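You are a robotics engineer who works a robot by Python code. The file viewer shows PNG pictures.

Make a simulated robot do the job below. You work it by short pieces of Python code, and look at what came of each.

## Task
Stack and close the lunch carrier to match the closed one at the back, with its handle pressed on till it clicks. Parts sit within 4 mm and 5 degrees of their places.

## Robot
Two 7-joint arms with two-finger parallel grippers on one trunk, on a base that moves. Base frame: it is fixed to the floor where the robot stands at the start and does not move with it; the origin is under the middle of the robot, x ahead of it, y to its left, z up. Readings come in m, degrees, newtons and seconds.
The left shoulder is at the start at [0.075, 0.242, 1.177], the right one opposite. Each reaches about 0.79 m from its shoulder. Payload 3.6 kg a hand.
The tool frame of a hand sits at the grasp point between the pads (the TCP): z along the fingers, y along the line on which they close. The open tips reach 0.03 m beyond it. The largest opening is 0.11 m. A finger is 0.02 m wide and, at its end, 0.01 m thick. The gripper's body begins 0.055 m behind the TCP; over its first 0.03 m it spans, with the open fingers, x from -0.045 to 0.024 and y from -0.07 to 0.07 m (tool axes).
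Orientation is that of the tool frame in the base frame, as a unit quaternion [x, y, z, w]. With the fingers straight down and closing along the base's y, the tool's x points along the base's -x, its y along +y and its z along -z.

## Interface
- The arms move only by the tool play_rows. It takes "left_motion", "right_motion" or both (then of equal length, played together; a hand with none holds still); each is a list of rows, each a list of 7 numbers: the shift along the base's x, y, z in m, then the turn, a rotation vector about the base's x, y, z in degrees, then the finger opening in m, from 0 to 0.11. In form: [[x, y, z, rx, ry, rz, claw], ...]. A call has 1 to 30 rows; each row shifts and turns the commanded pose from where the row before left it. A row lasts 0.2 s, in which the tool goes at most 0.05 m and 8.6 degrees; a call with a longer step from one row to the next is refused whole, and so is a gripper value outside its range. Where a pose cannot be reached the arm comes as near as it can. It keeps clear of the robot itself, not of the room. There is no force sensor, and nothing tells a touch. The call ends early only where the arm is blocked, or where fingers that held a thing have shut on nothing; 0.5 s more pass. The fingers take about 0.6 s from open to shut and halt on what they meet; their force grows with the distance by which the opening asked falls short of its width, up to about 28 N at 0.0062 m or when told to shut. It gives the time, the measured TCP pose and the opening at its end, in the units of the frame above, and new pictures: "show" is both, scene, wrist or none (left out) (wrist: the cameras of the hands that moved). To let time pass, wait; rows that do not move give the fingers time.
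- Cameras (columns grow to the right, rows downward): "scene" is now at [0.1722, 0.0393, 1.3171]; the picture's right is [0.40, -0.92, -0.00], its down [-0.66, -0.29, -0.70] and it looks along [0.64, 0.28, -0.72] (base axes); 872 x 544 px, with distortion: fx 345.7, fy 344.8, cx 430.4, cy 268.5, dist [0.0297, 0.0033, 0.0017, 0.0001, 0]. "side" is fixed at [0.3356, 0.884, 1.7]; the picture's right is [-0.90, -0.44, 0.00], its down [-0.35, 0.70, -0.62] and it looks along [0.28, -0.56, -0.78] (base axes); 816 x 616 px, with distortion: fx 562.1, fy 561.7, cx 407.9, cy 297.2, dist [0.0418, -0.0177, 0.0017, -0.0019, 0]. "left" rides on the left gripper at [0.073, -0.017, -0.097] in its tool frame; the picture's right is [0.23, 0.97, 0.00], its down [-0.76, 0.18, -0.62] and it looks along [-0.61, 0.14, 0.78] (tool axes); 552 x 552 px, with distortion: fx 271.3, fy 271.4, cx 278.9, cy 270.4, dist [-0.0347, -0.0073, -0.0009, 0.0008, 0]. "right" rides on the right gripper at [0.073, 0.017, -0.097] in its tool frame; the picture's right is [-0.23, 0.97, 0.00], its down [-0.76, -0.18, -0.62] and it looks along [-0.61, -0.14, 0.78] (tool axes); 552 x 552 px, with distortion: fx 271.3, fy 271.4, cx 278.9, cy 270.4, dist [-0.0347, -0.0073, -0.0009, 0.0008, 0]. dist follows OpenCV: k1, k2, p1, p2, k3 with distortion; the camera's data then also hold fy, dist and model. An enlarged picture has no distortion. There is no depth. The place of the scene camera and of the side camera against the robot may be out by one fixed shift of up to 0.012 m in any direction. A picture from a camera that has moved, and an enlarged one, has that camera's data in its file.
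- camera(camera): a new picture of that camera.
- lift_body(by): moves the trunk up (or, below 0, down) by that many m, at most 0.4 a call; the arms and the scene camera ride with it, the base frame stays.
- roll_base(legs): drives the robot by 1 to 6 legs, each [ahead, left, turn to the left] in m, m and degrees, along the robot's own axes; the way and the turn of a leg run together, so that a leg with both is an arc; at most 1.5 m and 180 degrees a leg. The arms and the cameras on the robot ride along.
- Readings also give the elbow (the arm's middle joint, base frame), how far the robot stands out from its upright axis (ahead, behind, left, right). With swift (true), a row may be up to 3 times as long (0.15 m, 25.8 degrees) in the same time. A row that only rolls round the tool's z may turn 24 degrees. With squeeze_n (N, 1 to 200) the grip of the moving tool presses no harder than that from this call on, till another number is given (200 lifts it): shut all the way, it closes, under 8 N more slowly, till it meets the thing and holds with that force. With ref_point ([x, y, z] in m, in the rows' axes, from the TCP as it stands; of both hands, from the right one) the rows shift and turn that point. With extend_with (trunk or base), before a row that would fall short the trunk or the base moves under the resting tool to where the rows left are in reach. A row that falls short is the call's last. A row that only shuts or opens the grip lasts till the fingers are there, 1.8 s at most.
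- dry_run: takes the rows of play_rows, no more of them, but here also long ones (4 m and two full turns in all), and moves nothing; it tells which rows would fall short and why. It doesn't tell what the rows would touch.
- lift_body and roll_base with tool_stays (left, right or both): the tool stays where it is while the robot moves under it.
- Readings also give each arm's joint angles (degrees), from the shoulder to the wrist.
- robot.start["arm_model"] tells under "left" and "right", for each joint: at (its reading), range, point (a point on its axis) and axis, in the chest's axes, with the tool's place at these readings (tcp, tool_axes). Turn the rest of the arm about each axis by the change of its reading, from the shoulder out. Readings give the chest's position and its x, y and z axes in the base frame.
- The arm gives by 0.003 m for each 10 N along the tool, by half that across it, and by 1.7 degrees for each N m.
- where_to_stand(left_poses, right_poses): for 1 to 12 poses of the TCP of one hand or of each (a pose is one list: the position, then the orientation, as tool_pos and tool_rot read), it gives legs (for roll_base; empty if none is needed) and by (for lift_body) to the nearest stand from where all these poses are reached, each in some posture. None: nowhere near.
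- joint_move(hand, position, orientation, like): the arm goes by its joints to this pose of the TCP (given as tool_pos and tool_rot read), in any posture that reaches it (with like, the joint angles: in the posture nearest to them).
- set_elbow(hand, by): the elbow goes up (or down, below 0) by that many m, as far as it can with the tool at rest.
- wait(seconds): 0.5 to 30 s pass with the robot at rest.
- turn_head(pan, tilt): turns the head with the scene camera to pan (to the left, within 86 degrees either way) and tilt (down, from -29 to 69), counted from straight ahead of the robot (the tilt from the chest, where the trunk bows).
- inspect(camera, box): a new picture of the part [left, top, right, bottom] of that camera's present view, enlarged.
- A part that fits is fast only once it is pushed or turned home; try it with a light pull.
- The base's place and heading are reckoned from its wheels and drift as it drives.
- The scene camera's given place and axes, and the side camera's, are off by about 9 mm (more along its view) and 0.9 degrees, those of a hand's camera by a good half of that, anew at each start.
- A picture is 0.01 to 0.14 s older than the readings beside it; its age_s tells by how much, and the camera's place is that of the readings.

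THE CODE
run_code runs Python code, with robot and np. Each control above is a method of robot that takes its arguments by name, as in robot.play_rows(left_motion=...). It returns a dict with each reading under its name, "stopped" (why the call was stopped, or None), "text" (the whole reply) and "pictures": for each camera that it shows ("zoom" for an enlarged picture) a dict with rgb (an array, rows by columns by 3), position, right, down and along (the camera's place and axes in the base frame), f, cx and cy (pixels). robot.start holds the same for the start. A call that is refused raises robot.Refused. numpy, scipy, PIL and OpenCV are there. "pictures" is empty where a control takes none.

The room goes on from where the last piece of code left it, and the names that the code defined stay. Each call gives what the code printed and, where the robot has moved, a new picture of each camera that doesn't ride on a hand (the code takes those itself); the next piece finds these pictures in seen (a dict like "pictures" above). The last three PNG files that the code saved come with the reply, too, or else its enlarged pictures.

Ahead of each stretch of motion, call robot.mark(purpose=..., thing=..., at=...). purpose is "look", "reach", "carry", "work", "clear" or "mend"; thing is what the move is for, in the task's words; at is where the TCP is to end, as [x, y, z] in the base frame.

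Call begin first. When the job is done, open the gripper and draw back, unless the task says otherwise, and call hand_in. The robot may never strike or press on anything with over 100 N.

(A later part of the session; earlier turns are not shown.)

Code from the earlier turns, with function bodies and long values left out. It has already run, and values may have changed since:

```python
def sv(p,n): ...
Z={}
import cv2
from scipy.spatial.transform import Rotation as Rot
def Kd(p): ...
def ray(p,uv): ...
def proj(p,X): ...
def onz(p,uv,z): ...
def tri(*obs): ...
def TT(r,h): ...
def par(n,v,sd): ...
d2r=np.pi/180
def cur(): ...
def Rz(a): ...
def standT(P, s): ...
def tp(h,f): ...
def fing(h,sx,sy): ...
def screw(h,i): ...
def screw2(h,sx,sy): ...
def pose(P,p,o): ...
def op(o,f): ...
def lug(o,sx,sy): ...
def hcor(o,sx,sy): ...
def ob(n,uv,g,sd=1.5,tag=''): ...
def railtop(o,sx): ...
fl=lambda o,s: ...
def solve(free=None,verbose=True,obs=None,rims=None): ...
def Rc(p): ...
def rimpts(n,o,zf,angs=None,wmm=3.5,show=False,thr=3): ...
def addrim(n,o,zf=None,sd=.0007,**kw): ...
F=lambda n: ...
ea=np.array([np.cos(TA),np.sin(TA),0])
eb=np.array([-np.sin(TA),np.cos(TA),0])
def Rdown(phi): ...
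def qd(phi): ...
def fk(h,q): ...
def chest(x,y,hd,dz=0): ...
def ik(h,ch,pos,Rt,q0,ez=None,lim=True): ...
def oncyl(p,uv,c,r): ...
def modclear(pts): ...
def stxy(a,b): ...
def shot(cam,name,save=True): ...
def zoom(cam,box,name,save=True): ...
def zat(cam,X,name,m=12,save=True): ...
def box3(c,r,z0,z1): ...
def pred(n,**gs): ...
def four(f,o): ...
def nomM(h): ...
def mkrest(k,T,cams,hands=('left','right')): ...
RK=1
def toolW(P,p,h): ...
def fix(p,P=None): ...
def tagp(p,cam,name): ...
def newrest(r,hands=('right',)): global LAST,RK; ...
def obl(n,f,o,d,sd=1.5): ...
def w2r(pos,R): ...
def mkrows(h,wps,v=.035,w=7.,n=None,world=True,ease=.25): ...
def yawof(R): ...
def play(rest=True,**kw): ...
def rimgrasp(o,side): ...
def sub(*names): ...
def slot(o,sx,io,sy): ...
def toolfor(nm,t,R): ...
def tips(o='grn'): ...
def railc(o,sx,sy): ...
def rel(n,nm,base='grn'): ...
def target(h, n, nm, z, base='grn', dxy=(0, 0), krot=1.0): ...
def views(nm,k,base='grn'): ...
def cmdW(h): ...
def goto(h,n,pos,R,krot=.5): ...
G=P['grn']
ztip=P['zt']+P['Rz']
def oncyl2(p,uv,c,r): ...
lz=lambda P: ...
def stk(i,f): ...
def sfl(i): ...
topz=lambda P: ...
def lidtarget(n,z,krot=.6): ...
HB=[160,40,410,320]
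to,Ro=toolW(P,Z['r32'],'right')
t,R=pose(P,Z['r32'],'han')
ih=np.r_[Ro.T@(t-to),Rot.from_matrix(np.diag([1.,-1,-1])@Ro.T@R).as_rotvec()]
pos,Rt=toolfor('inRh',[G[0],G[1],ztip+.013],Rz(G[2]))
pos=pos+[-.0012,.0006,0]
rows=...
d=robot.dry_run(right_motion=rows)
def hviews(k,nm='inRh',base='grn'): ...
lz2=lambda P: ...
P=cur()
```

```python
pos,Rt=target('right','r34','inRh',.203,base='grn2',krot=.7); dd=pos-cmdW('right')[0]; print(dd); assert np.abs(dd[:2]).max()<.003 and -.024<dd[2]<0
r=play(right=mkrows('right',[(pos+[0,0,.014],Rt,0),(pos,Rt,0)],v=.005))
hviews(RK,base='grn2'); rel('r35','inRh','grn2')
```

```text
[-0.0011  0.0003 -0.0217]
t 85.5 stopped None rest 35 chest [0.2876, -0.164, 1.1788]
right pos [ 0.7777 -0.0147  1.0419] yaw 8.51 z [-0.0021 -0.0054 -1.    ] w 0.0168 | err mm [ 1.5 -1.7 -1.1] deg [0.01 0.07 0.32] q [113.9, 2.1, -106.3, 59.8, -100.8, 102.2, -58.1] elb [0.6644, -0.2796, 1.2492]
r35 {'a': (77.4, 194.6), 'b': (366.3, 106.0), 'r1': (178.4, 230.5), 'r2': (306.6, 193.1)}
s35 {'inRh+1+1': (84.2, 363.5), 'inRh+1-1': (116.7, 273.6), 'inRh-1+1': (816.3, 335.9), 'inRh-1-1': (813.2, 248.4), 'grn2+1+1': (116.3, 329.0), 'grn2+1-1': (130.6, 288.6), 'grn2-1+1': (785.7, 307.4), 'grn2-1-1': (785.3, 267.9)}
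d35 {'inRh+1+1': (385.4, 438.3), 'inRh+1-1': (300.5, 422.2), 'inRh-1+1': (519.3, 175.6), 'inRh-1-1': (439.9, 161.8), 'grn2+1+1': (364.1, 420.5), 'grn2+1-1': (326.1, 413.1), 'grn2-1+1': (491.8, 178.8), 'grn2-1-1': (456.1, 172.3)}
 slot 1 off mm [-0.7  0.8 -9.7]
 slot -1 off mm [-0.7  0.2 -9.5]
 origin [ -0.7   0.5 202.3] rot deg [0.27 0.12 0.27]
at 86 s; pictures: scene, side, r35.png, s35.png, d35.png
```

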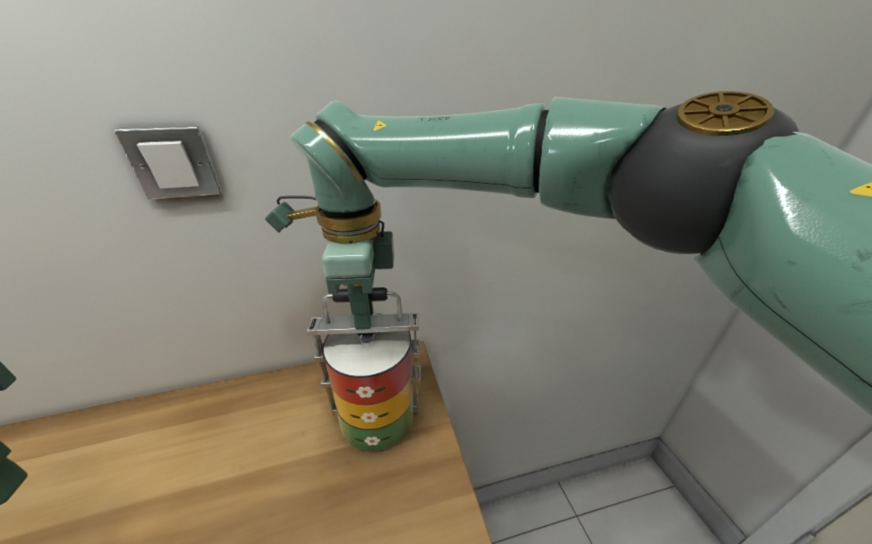

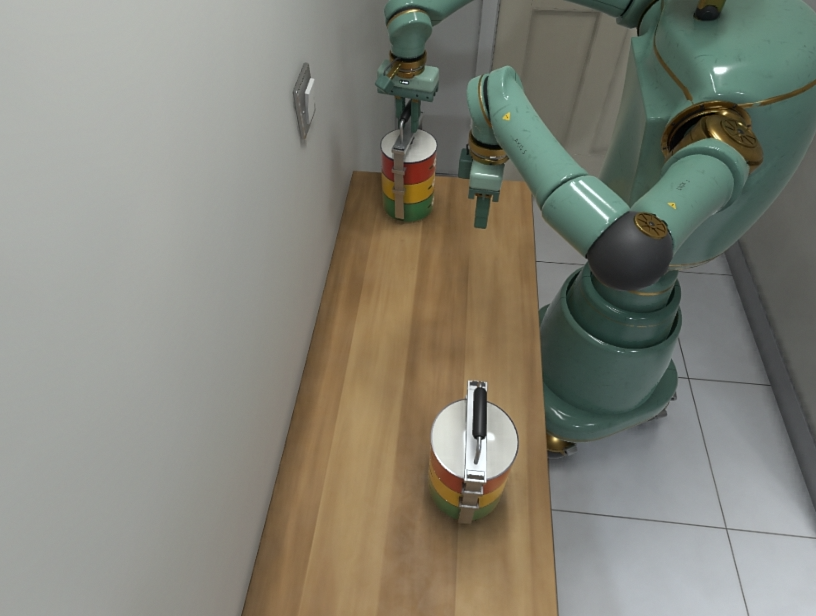

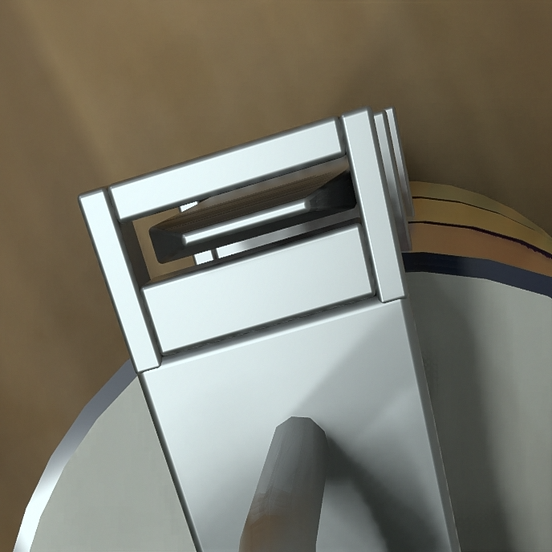

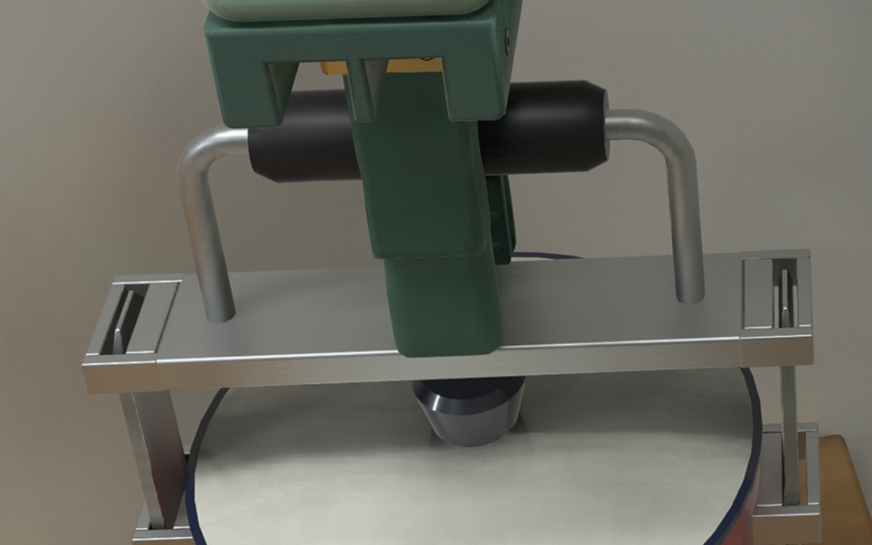

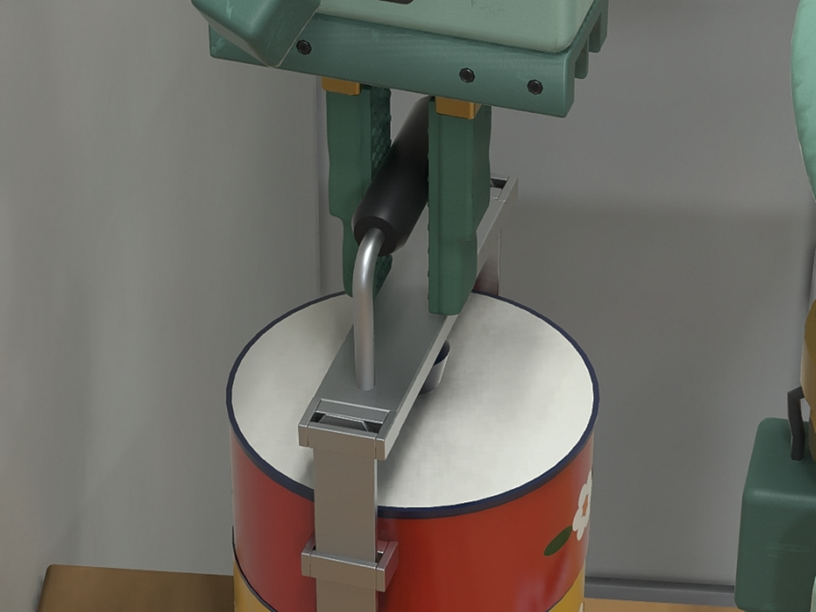

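```python
robot.mark(purpose='work',thing='handle',at=[float(G[0]),float(G[1]),1.033])
rows=[[.0005,-.0002,-.002,0,0,0,0],[.0002,0,-.003,0,0,0,0],[0,0,-.003,0,0,0,0],[0,0,-.002,0,0,0,0],[0,0,-.002,0,0,0,0],[0,0,-.0015,0,0,0,0]]
r=play(right=rows)
hviews(RK,base='grn2'); rel('r36','inRh','grn2')
```

```text
t 86.9 stopped None rest 36 chest [0.2866, -0.1636, 1.179]
right pos [ 0.7773 -0.0146  1.034 ] yaw 8.53 z [ 0.0025 -0.0014 -1.    ] w 0.0168 | err mm [ 0.3 -1.4  4.5] deg [ 0.24 -0.19  0.34] q [112.9, 2.2, -106.4, 60.2, -101.2, 100.9, -57.1] elb [0.6665, -0.2792, 1.2451]
r36 {'a': (77.4, 194.6), 'b': (366.3, 106.0), 'r1': (169.3, 239.7), 'r2': (305.0, 200.2)}
s36 {'inRh+1+1': (91.3, 393.0), 'inRh+1-1': (123.3, 301.7), 'inRh-1+1': (820.2, 366.5), 'inRh-1-1': (817.2, 277.6), 'grn2+1+1': (117.5, 328.9), 'grn2+1-1': (131.9, 288.4), 'grn2-1+1': (789.7, 306.9), 'grn2-1-1': (789.3, 267.3)}
d36 {'inRh+1+1': (386.2, 459.5), 'inRh+1-1': (301.6, 443.1), 'inRh-1+1': (519.2, 197.9), 'inRh-1-1': (440.1, 183.7), 'grn2+1+1': (364.1, 420.5), 'grn2+1-1': (326.1, 413.1), 'grn2-1+1': (491.8, 178.8), 'grn2-1-1': (456.1, 172.3)}
 slot 1 off mm [ -0.5   1.  -17.4]
 slot -1 off mm [ -0.5   0.3 -17.6]
 origin [ -0.5   0.7 194.4] rot deg [-0.02 -0.07  0.29]
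at 87 s; pictures: scene, side, r36.png, s36.png, d36.png
```

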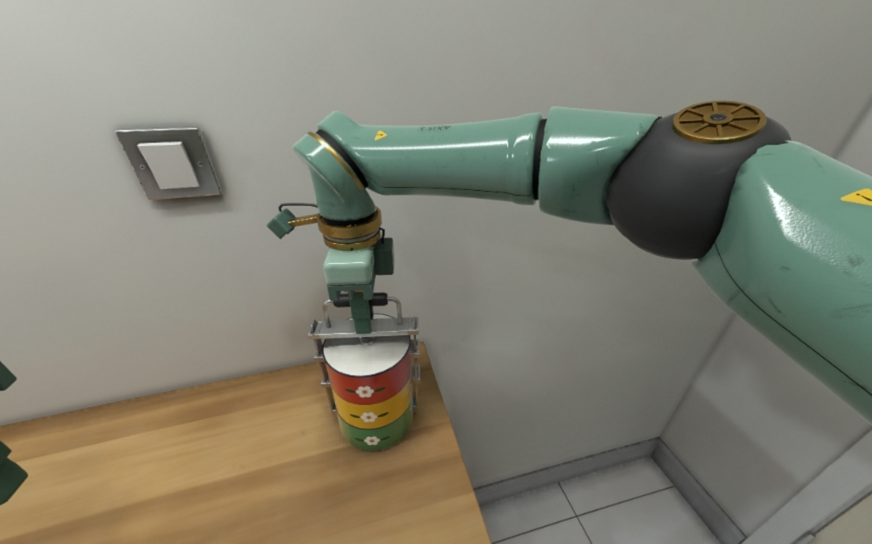

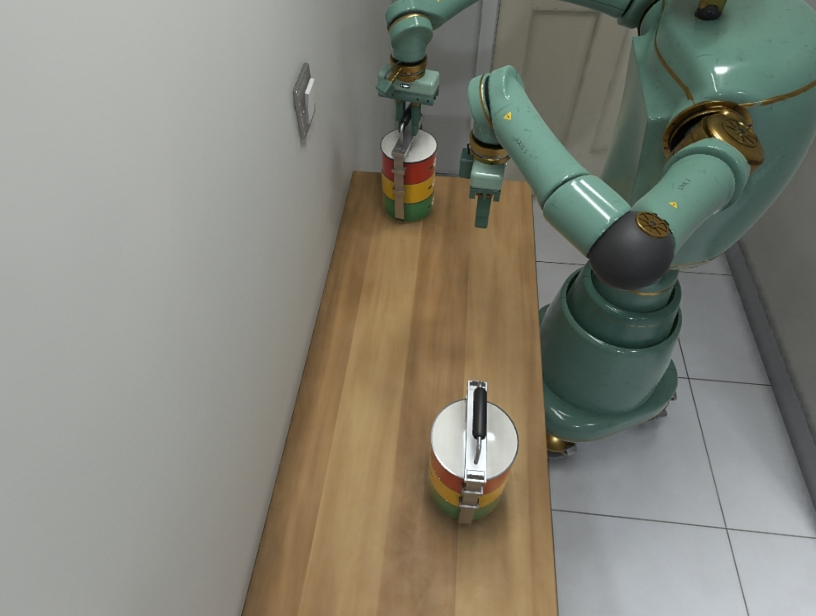

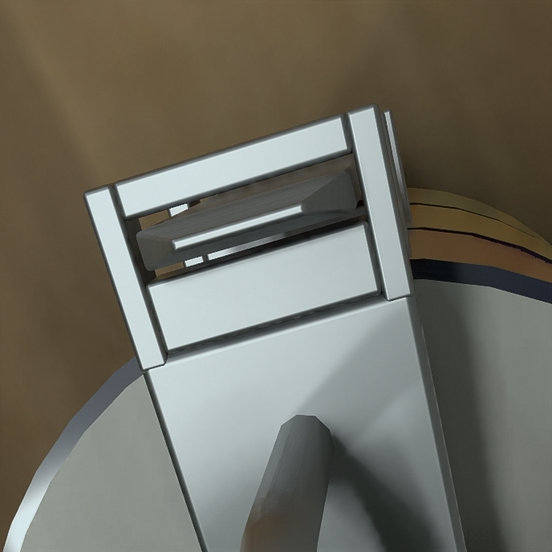

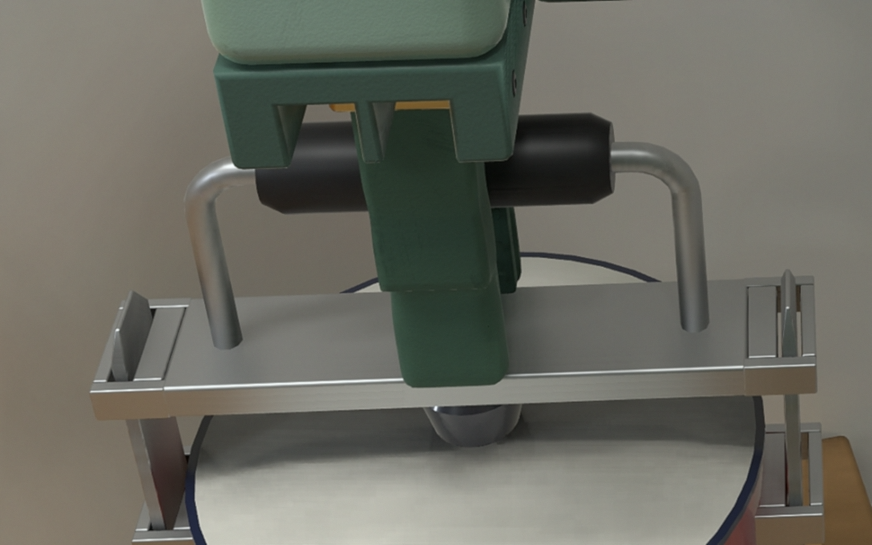

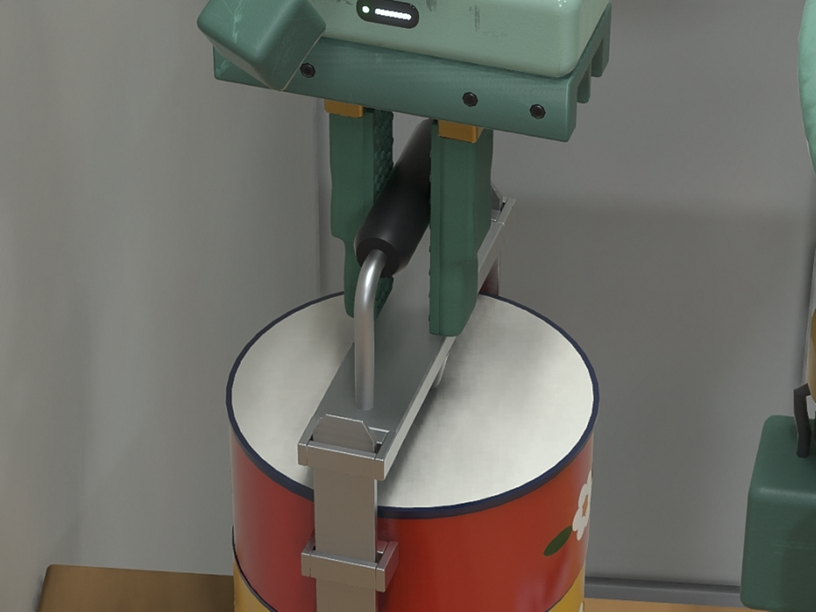

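```python
par('hon',[*P['grn2'],.194,0,0],[.003,.003,.02,.005,.03,.03])
obl('r36',hcor,'hon',{'++':(82,193),'+-':(375,103)},2); obl('r36',railc,'grn2',{'++':(172,245),'+-':(304,208)},2.5)
obl('s36',hcor,'hon',{'++':(90,391),'+-':(122,300),'-+':(817,364),'--':(814,275)},1.2); obl('s36',railc,'grn2',{'++':(117,331),'+-':(133,291),'-+':(789,308),'--':(789,269)},1.2)
obl('d36',hcor,'hon',{'++':(383,460),'+-':(298,443),'-+':(517,199)},1.2); obl('d36',railc,'grn2',{'++':(363,421),'+-':(326,414)},1.2)
solve(['hon','nright36','nscene36'],**sub('r36','s36','d36'))
im=Z['s_model']['rgb']; a=cv2.resize(im[120:200,190:270],None,fx=8,fy=8,interpolation=cv2.INTER_CUBIC); b=cv2.resize(im[120:200,460:540],None,fx=8,fy=8,interpolation=cv2.INTER_CUBIC)
P=cur()
for img,x0,s in((a,190,1),(b,460,-1)):
    for sy in(1,-1):
        for f_ in(railc,hcor):
            uv=proj(F('s_model'),f_('mod',s,sy)(P,None)); cv2.circle(img,(int((uv[0]-x0+.5)*8),int((uv[1]-120+.5)*8)),3,(255,0,0),-1)
sv({'rgb':np.hstack([a,b])},'m.png')
```

```text
nright36 [ 0.      0.0005 -0.0001  0.0001 -0.0001 -0.0001] +- [0.0002 0.0001 0.0005 0.0014 0.0014 0.0014]
nscene36 [ 0.0001 -0.0002 -0.0004  0.0003  0.      0.0009] +- [0.0005 0.0005 0.0005 0.0012 0.0011 0.0012]
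hon [ 0.7787 -0.0121  1.7259  0.1947 -0.0038 -0.0013] +- [0.0002 0.0001 0.0026 0.0002 0.0099 0.0029]
cost 4.778402135870364 34
at 87 s; pictures: m.png
```

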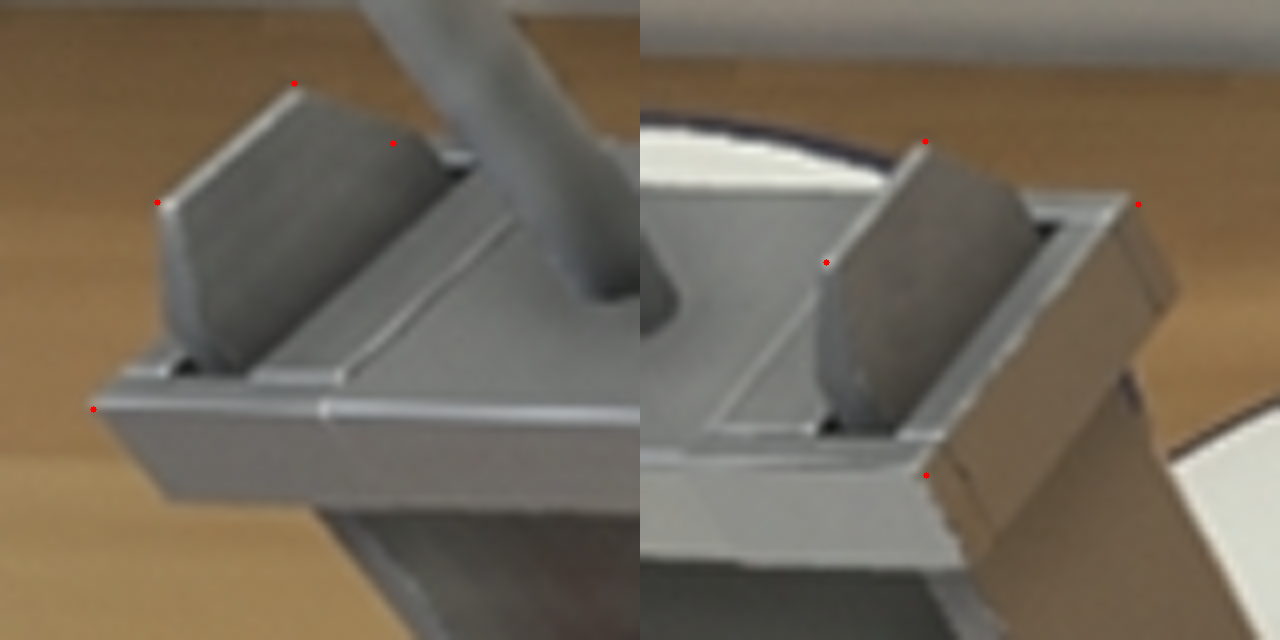

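```python
r=play(right=[[0,0,-.0015,0,0,0,0],[0,0,-.001,0,0,0,0],[0,0,-.0008,0,0,0,0],[0]*7])
hviews(RK,nm='hon',base='grn2')
```

```text
t 87.8 stopped None rest 37 chest [0.2863, -0.1636, 1.179]
right pos [ 0.7772 -0.0146  1.034 ] yaw 8.53 z [ 0.0016 -0.0007 -1.    ] w 0.0168 | err mm [ 0.2 -1.4  7.8] deg [ 0.28 -0.14  0.34] q [112.9, 2.2, -106.4, 60.1, -101.2, 100.9, -57.2] elb [0.6665, -0.2792, 1.2451]
r37 {'a': (84.7, 186.0), 'b': (375.4, 96.5), 'r1': (170.8, 240.2), 'r2': (306.4, 200.8)}
s37 {'hon+1+1': (90.2, 388.7), 'hon+1-1': (122.1, 297.5), 'hon-1+1': (817.6, 362.5), 'hon-1-1': (814.7, 273.6), 'grn2+1+1': (118.1, 328.2), 'grn2+1-1': (132.5, 287.8), 'grn2-1+1': (789.7, 306.3), 'grn2-1-1': (789.3, 266.8)}
d37 {'hon+1+1': (383.1, 459.5), 'hon+1-1': (298.5, 442.7), 'hon-1+1': (516.4, 197.8), 'hon-1-1': (437.3, 183.3), 'grn2+1+1': (364.1, 420.5), 'grn2+1-1': (326.1, 413.1), 'grn2-1+1': (491.8, 178.8), 'grn2-1-1': (456.1, 172.3)}
at 88 s; pictures: scene, side, r37.png, s37.png, d37.png
```

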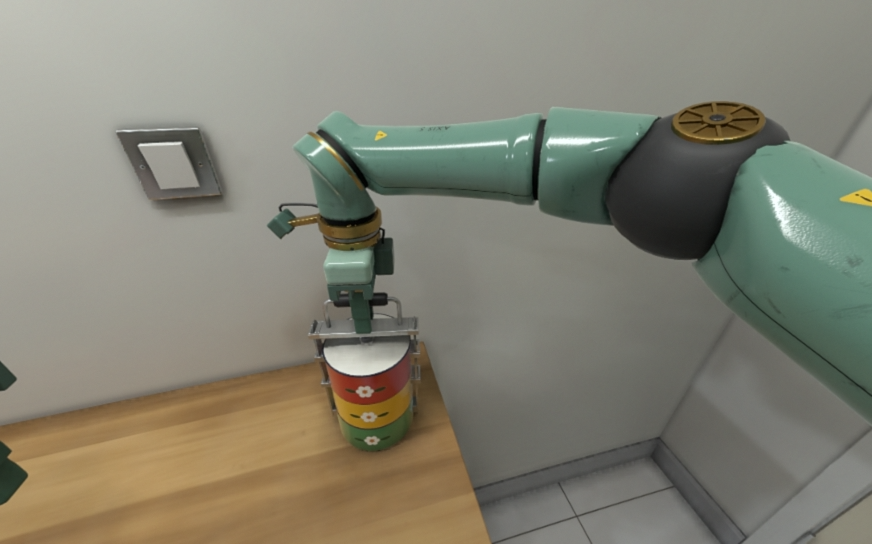

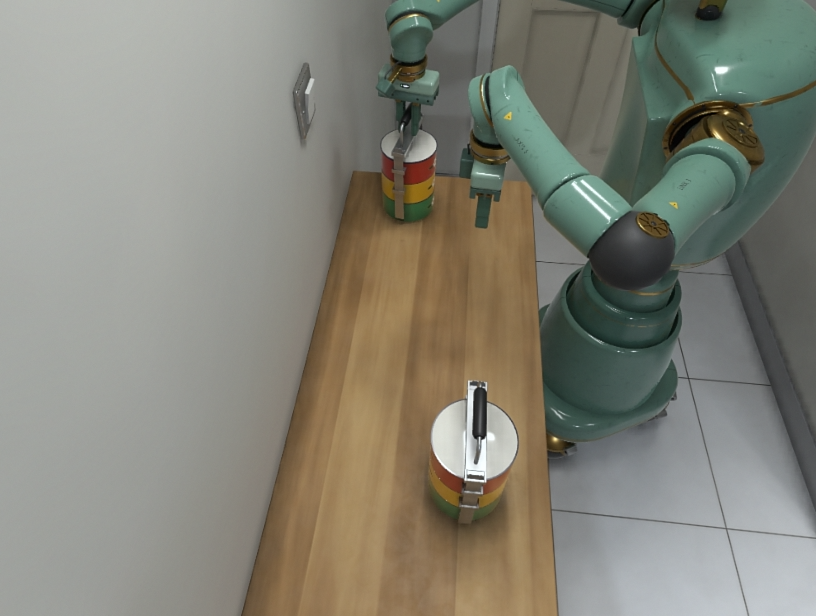

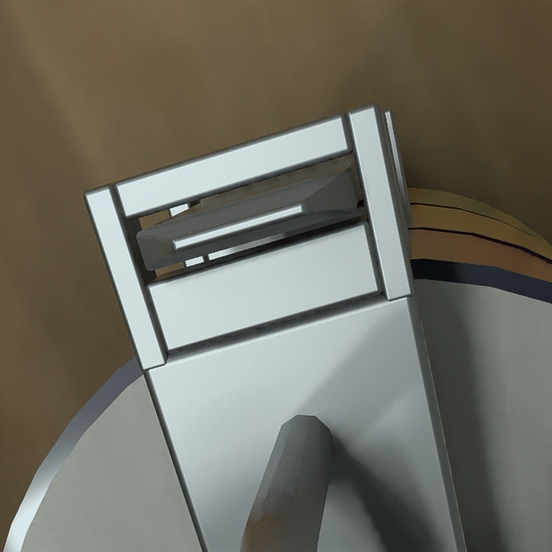

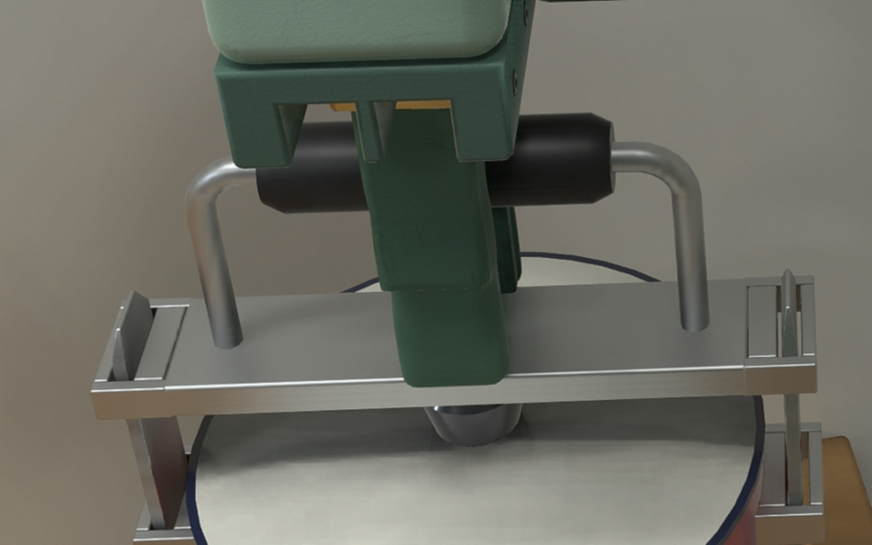

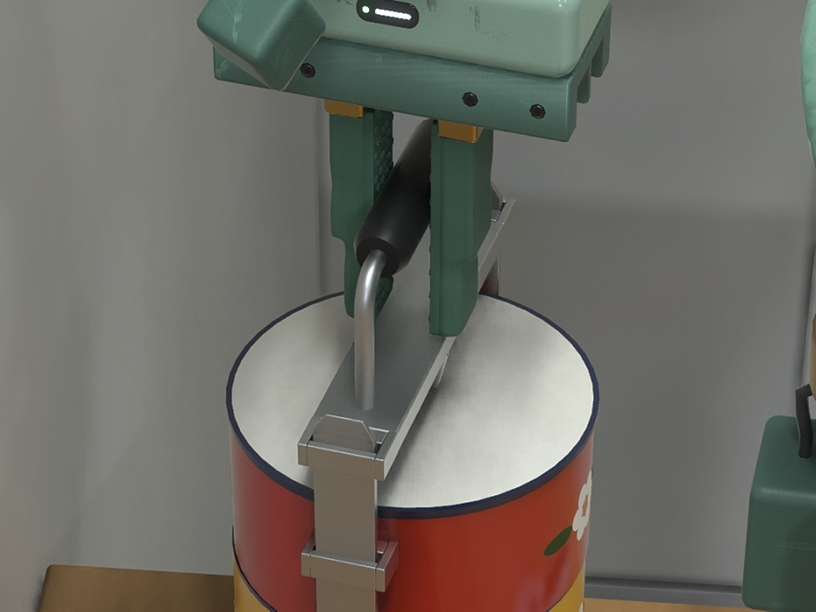

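```python
robot.mark(purpose='work',thing='handle',at=[float(G[0]),float(G[1]),1.038])
r=play(right=[[0,0,.003,0,0,0,0],[0,0,.004,0,0,0,0],[0,0,.0025,0,0,0,0],[0,0,.002,0,0,0,0],[0,0,.0013,0,0,0,0]])
hviews(RK,nm='hon',base='grn2')
```

```text
t 89.1 stopped None rest 38 chest [0.2882, -0.1634, 1.1793]
right pos [ 0.7793 -0.014   1.0337] yaw 8.54 z [-0.0062 -0.0059 -1.    ] w 0.0168 | err mm [ 2.3 -0.8 -5.3] deg [-0.02  0.31  0.34] q [113.1, 2.0, -106.5, 59.6, -100.8, 101.5, -57.9] elb [0.6646, -0.2794, 1.2409]
r38 {'a': (65.6, 193.4), 'b': (355.6, 104.2), 'r1': (150.1, 248.7), 'r2': (285.4, 209.6)}
s38 {'hon+1+1': (88.5, 389.3), 'hon+1-1': (120.3, 297.9), 'hon-1+1': (815.1, 363.4), 'hon-1-1': (812.0, 274.4), 'grn2+1+1': (116.3, 328.8), 'grn2+1-1': (130.7, 288.3), 'grn2-1+1': (787.3, 307.3), 'grn2-1-1': (786.8, 267.7)}
d38 {'hon+1+1': (383.1, 459.5), 'hon+1-1': (298.5, 442.7), 'hon-1+1': (516.4, 197.8), 'hon-1-1': (437.3, 183.3), 'grn2+1+1': (364.1, 420.5), 'grn2+1-1': (326.1, 413.1), 'grn2-1+1': (491.8, 178.8), 'grn2-1-1': (456.1, 172.3)}
at 89 s; pictures: scene, side, r38.png, s38.png, d38.png
```

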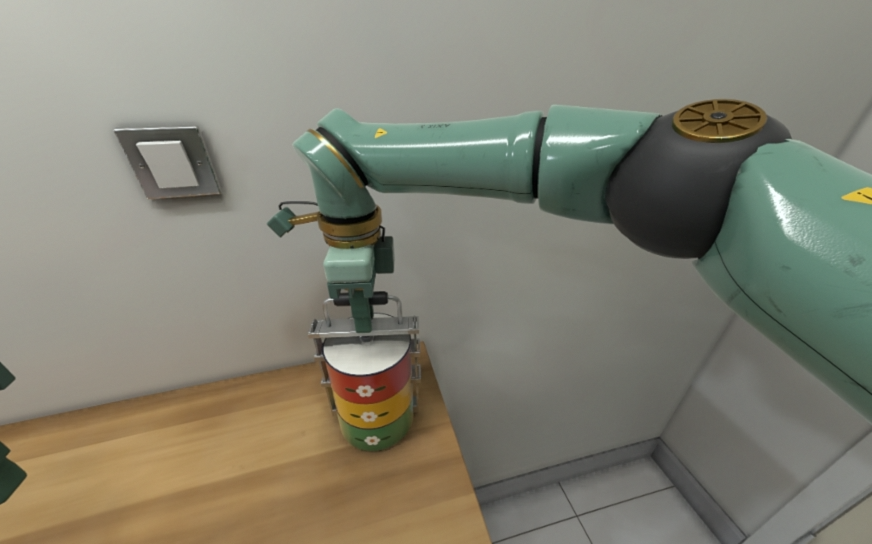

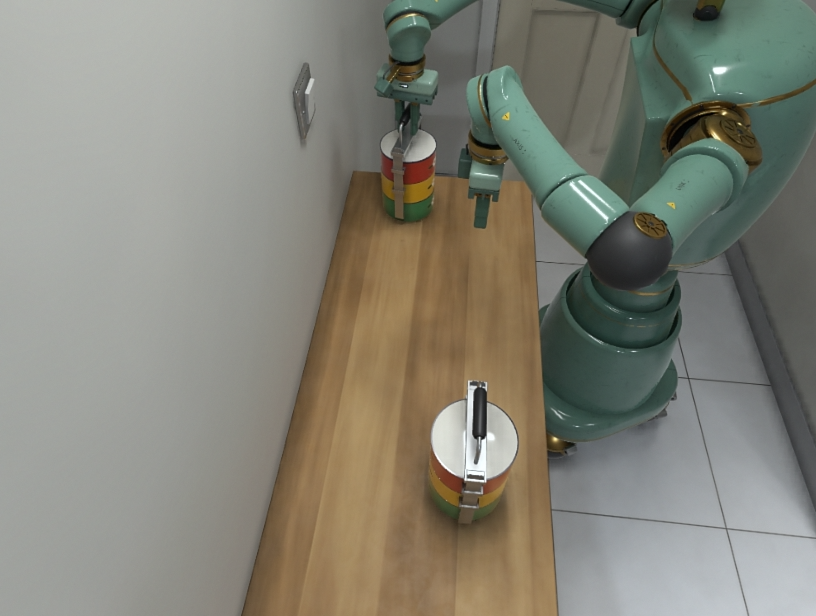

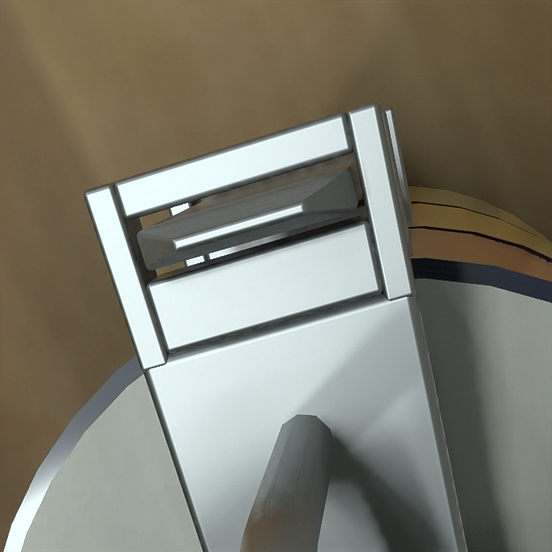

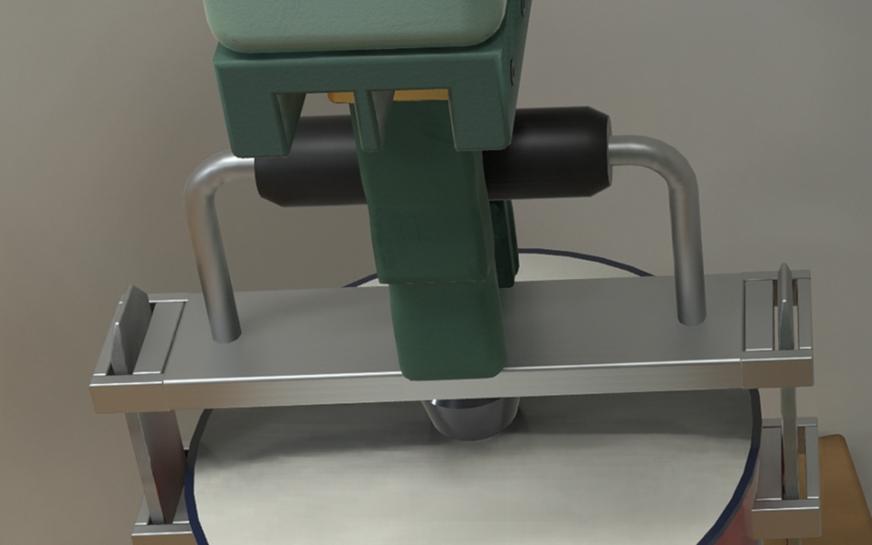

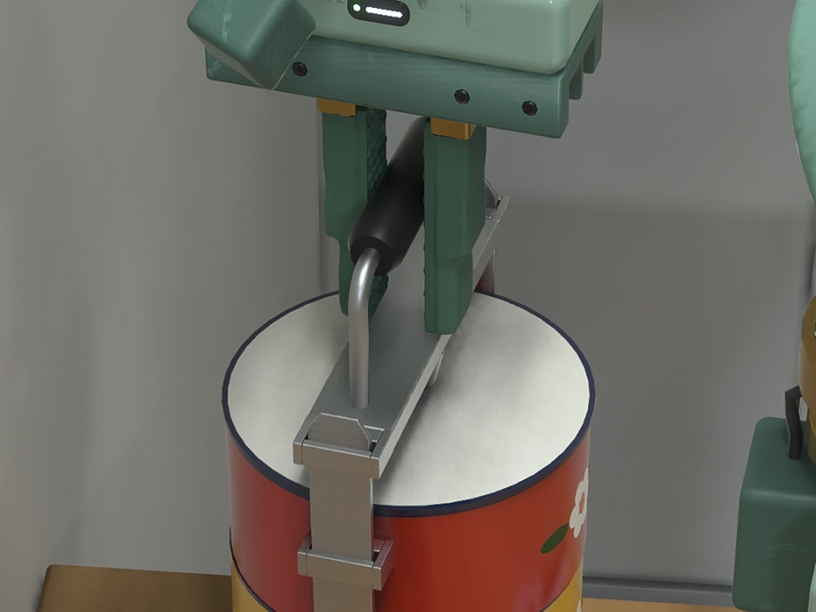

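```python
pe=.55*ea-.42*eb+[0,0,1.12]
robot.mark(purpose='clear',thing='handle',at=[float(x) for x in pe])
r=play(right=[[0,0,-.0025,0,0,0,0],[0,0,-.0023,0,0,0,0],[0]*7,[0]*6+[.05]],rest=False)
p0,R0=cmdW('right')
rows=mkrows('right',[(p0+[0,0,.045],R0,.055),(p0+[-.012,-.005,.072],R0,.06),(p0+[-.06,-.04,.088],R0,.07),(pe,Rz(10*d2r)@R0,.08)],v=.03)
X=np.cumsum(np.array(rows)[:6,:3],0); print(X)
d=robot.dry_run(right_motion=rows); print(d['text']); assert 'every row' in d['text'] and r['right_width']>.045
r=play(right=rows)
zat('scene',box3(G,.075,.8,1.06),'s39',3); pred('s39',**four(hcor,'hon'),**four(railc,'grn2'),f0=sfl(0),f1=sfl(1),f2=sfl(2))
zat('side',box3(G,.075,.8,1.06),'d39',3); pred('d39',**four(hcor,'hon'),**four(railc,'grn2'))
zoom('side',[400,360,560,540],'d39m'); pred('d39m',**four(hcor,'mod'))
```

```text
t 90.4 stopped None rest 38 chest [0.2875, -0.1637, 1.1788]
right pos [ 0.779  -0.0148  1.0335] yaw 8.03 z [-0.0013 -0.0015 -1.    ] w 0.0498 | err mm [ 2.  -1.6 -0.7] deg [ 0.23  0.02 -0.17] q [113.0, 2.3, -106.4, 60.1, -101.1, 101.1, -56.8] elb [0.6629, -0.2806, 1.2433]
[[ 0.      0.      0.0075]
 [ 0.      0.      0.0299]
 [-0.0035 -0.0013  0.0592]
 [-0.0229 -0.0107  0.0784]
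 [-0.0468 -0.0267  0.0862]
 [-0.0668 -0.0486  0.088 ]]
every row is in reach
t 93.1 stopped None rest 39 chest [0.2874, -0.164, 1.1788]
right pos [ 0.6605 -0.2017  1.1187] yaw 18.05 z [-0.0015 -0.0031 -1.    ] w 0.0798 | err mm [ 0.3 -1.5 -1.3] deg [ 0.14  0.09 -0.15] q [130.4, 39.9, -101.0, 117.1, -98.3, 107.0, -49.9] elb [0.6435, -0.4905, 1.3038]
s39 {'hon+1+1': (298.4, 206.2), 'hon+1-1': (311.2, 169.5), 'hon-1+1': (590.1, 195.7), 'hon-1-1': (588.9, 160.0), 'grn2+1+1': (309.5, 181.9), 'grn2+1-1': (315.3, 165.7), 'grn2-1+1': (578.9, 173.1), 'grn2-1-1': (578.7, 157.3), 'f0': (468.5, 482.3), 'f1': (458.9, 423.1), 'f2': (448.0, 356.1)}
d39 {'hon+1+1': (392.0, 295.4), 'hon+1-1': (337.7, 284.6), 'hon-1+1': (477.8, 127.1), 'hon-1-1': (426.9, 117.8), 'grn2+1+1': (379.9, 270.3), 'grn2+1-1': (355.4, 265.5), 'grn2-1+1': (462.0, 114.9), 'grn2-1-1': (439.0, 110.7)}
d39m {'mod+1+1': (428.0, 418.1), 'mod+1-1': (354.1, 411.0), 'mod-1+1': (432.3, 75.6), 'mod-1-1': (366.6, 70.0)}
at 93 s; pictures: scene, side, s39.png, d39.png, d39m.png
```

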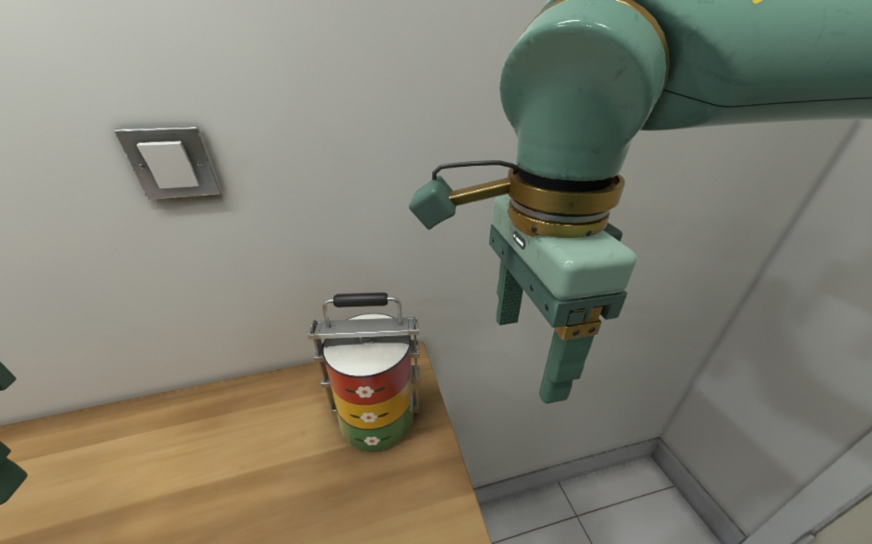

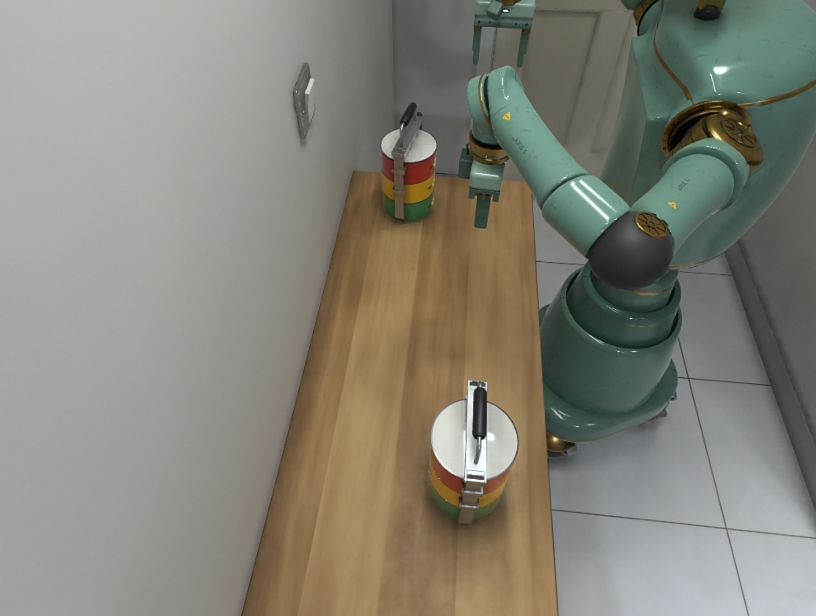

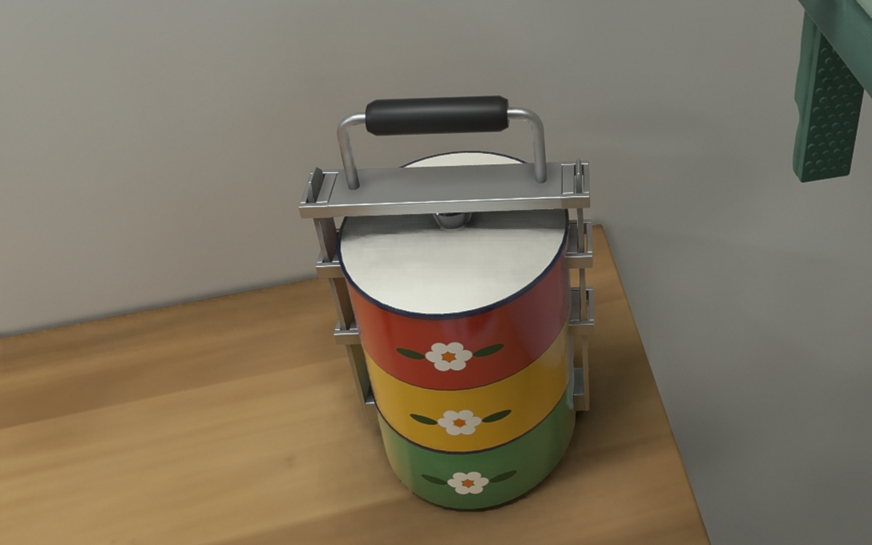

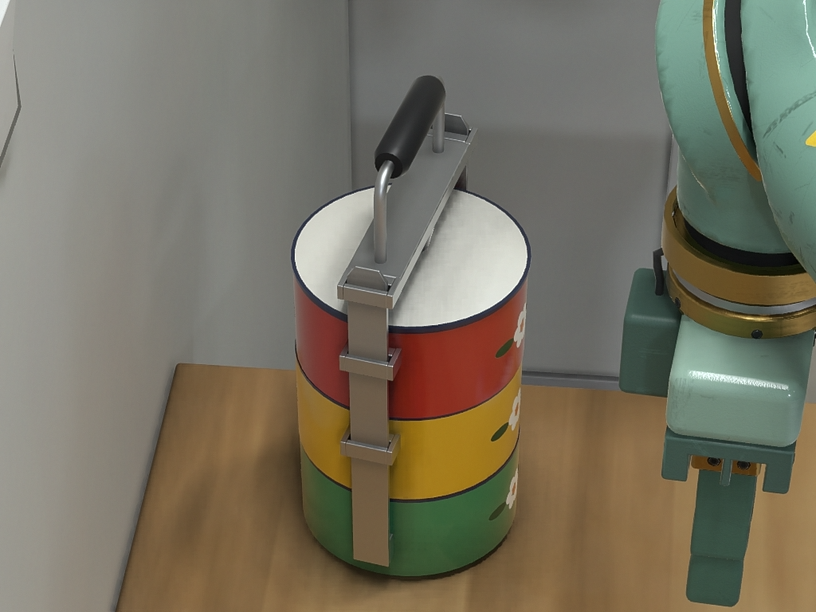

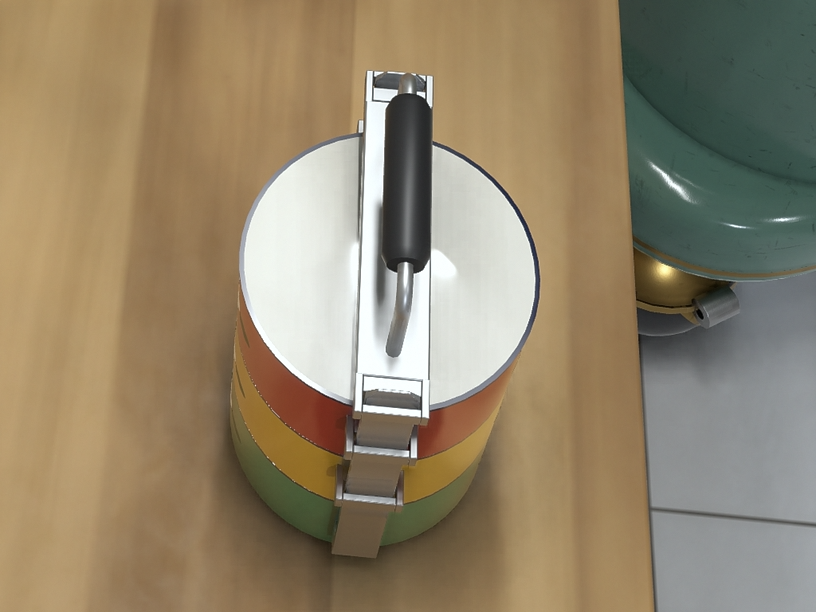

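Request:
hand_in()

```text
Handed in.
```

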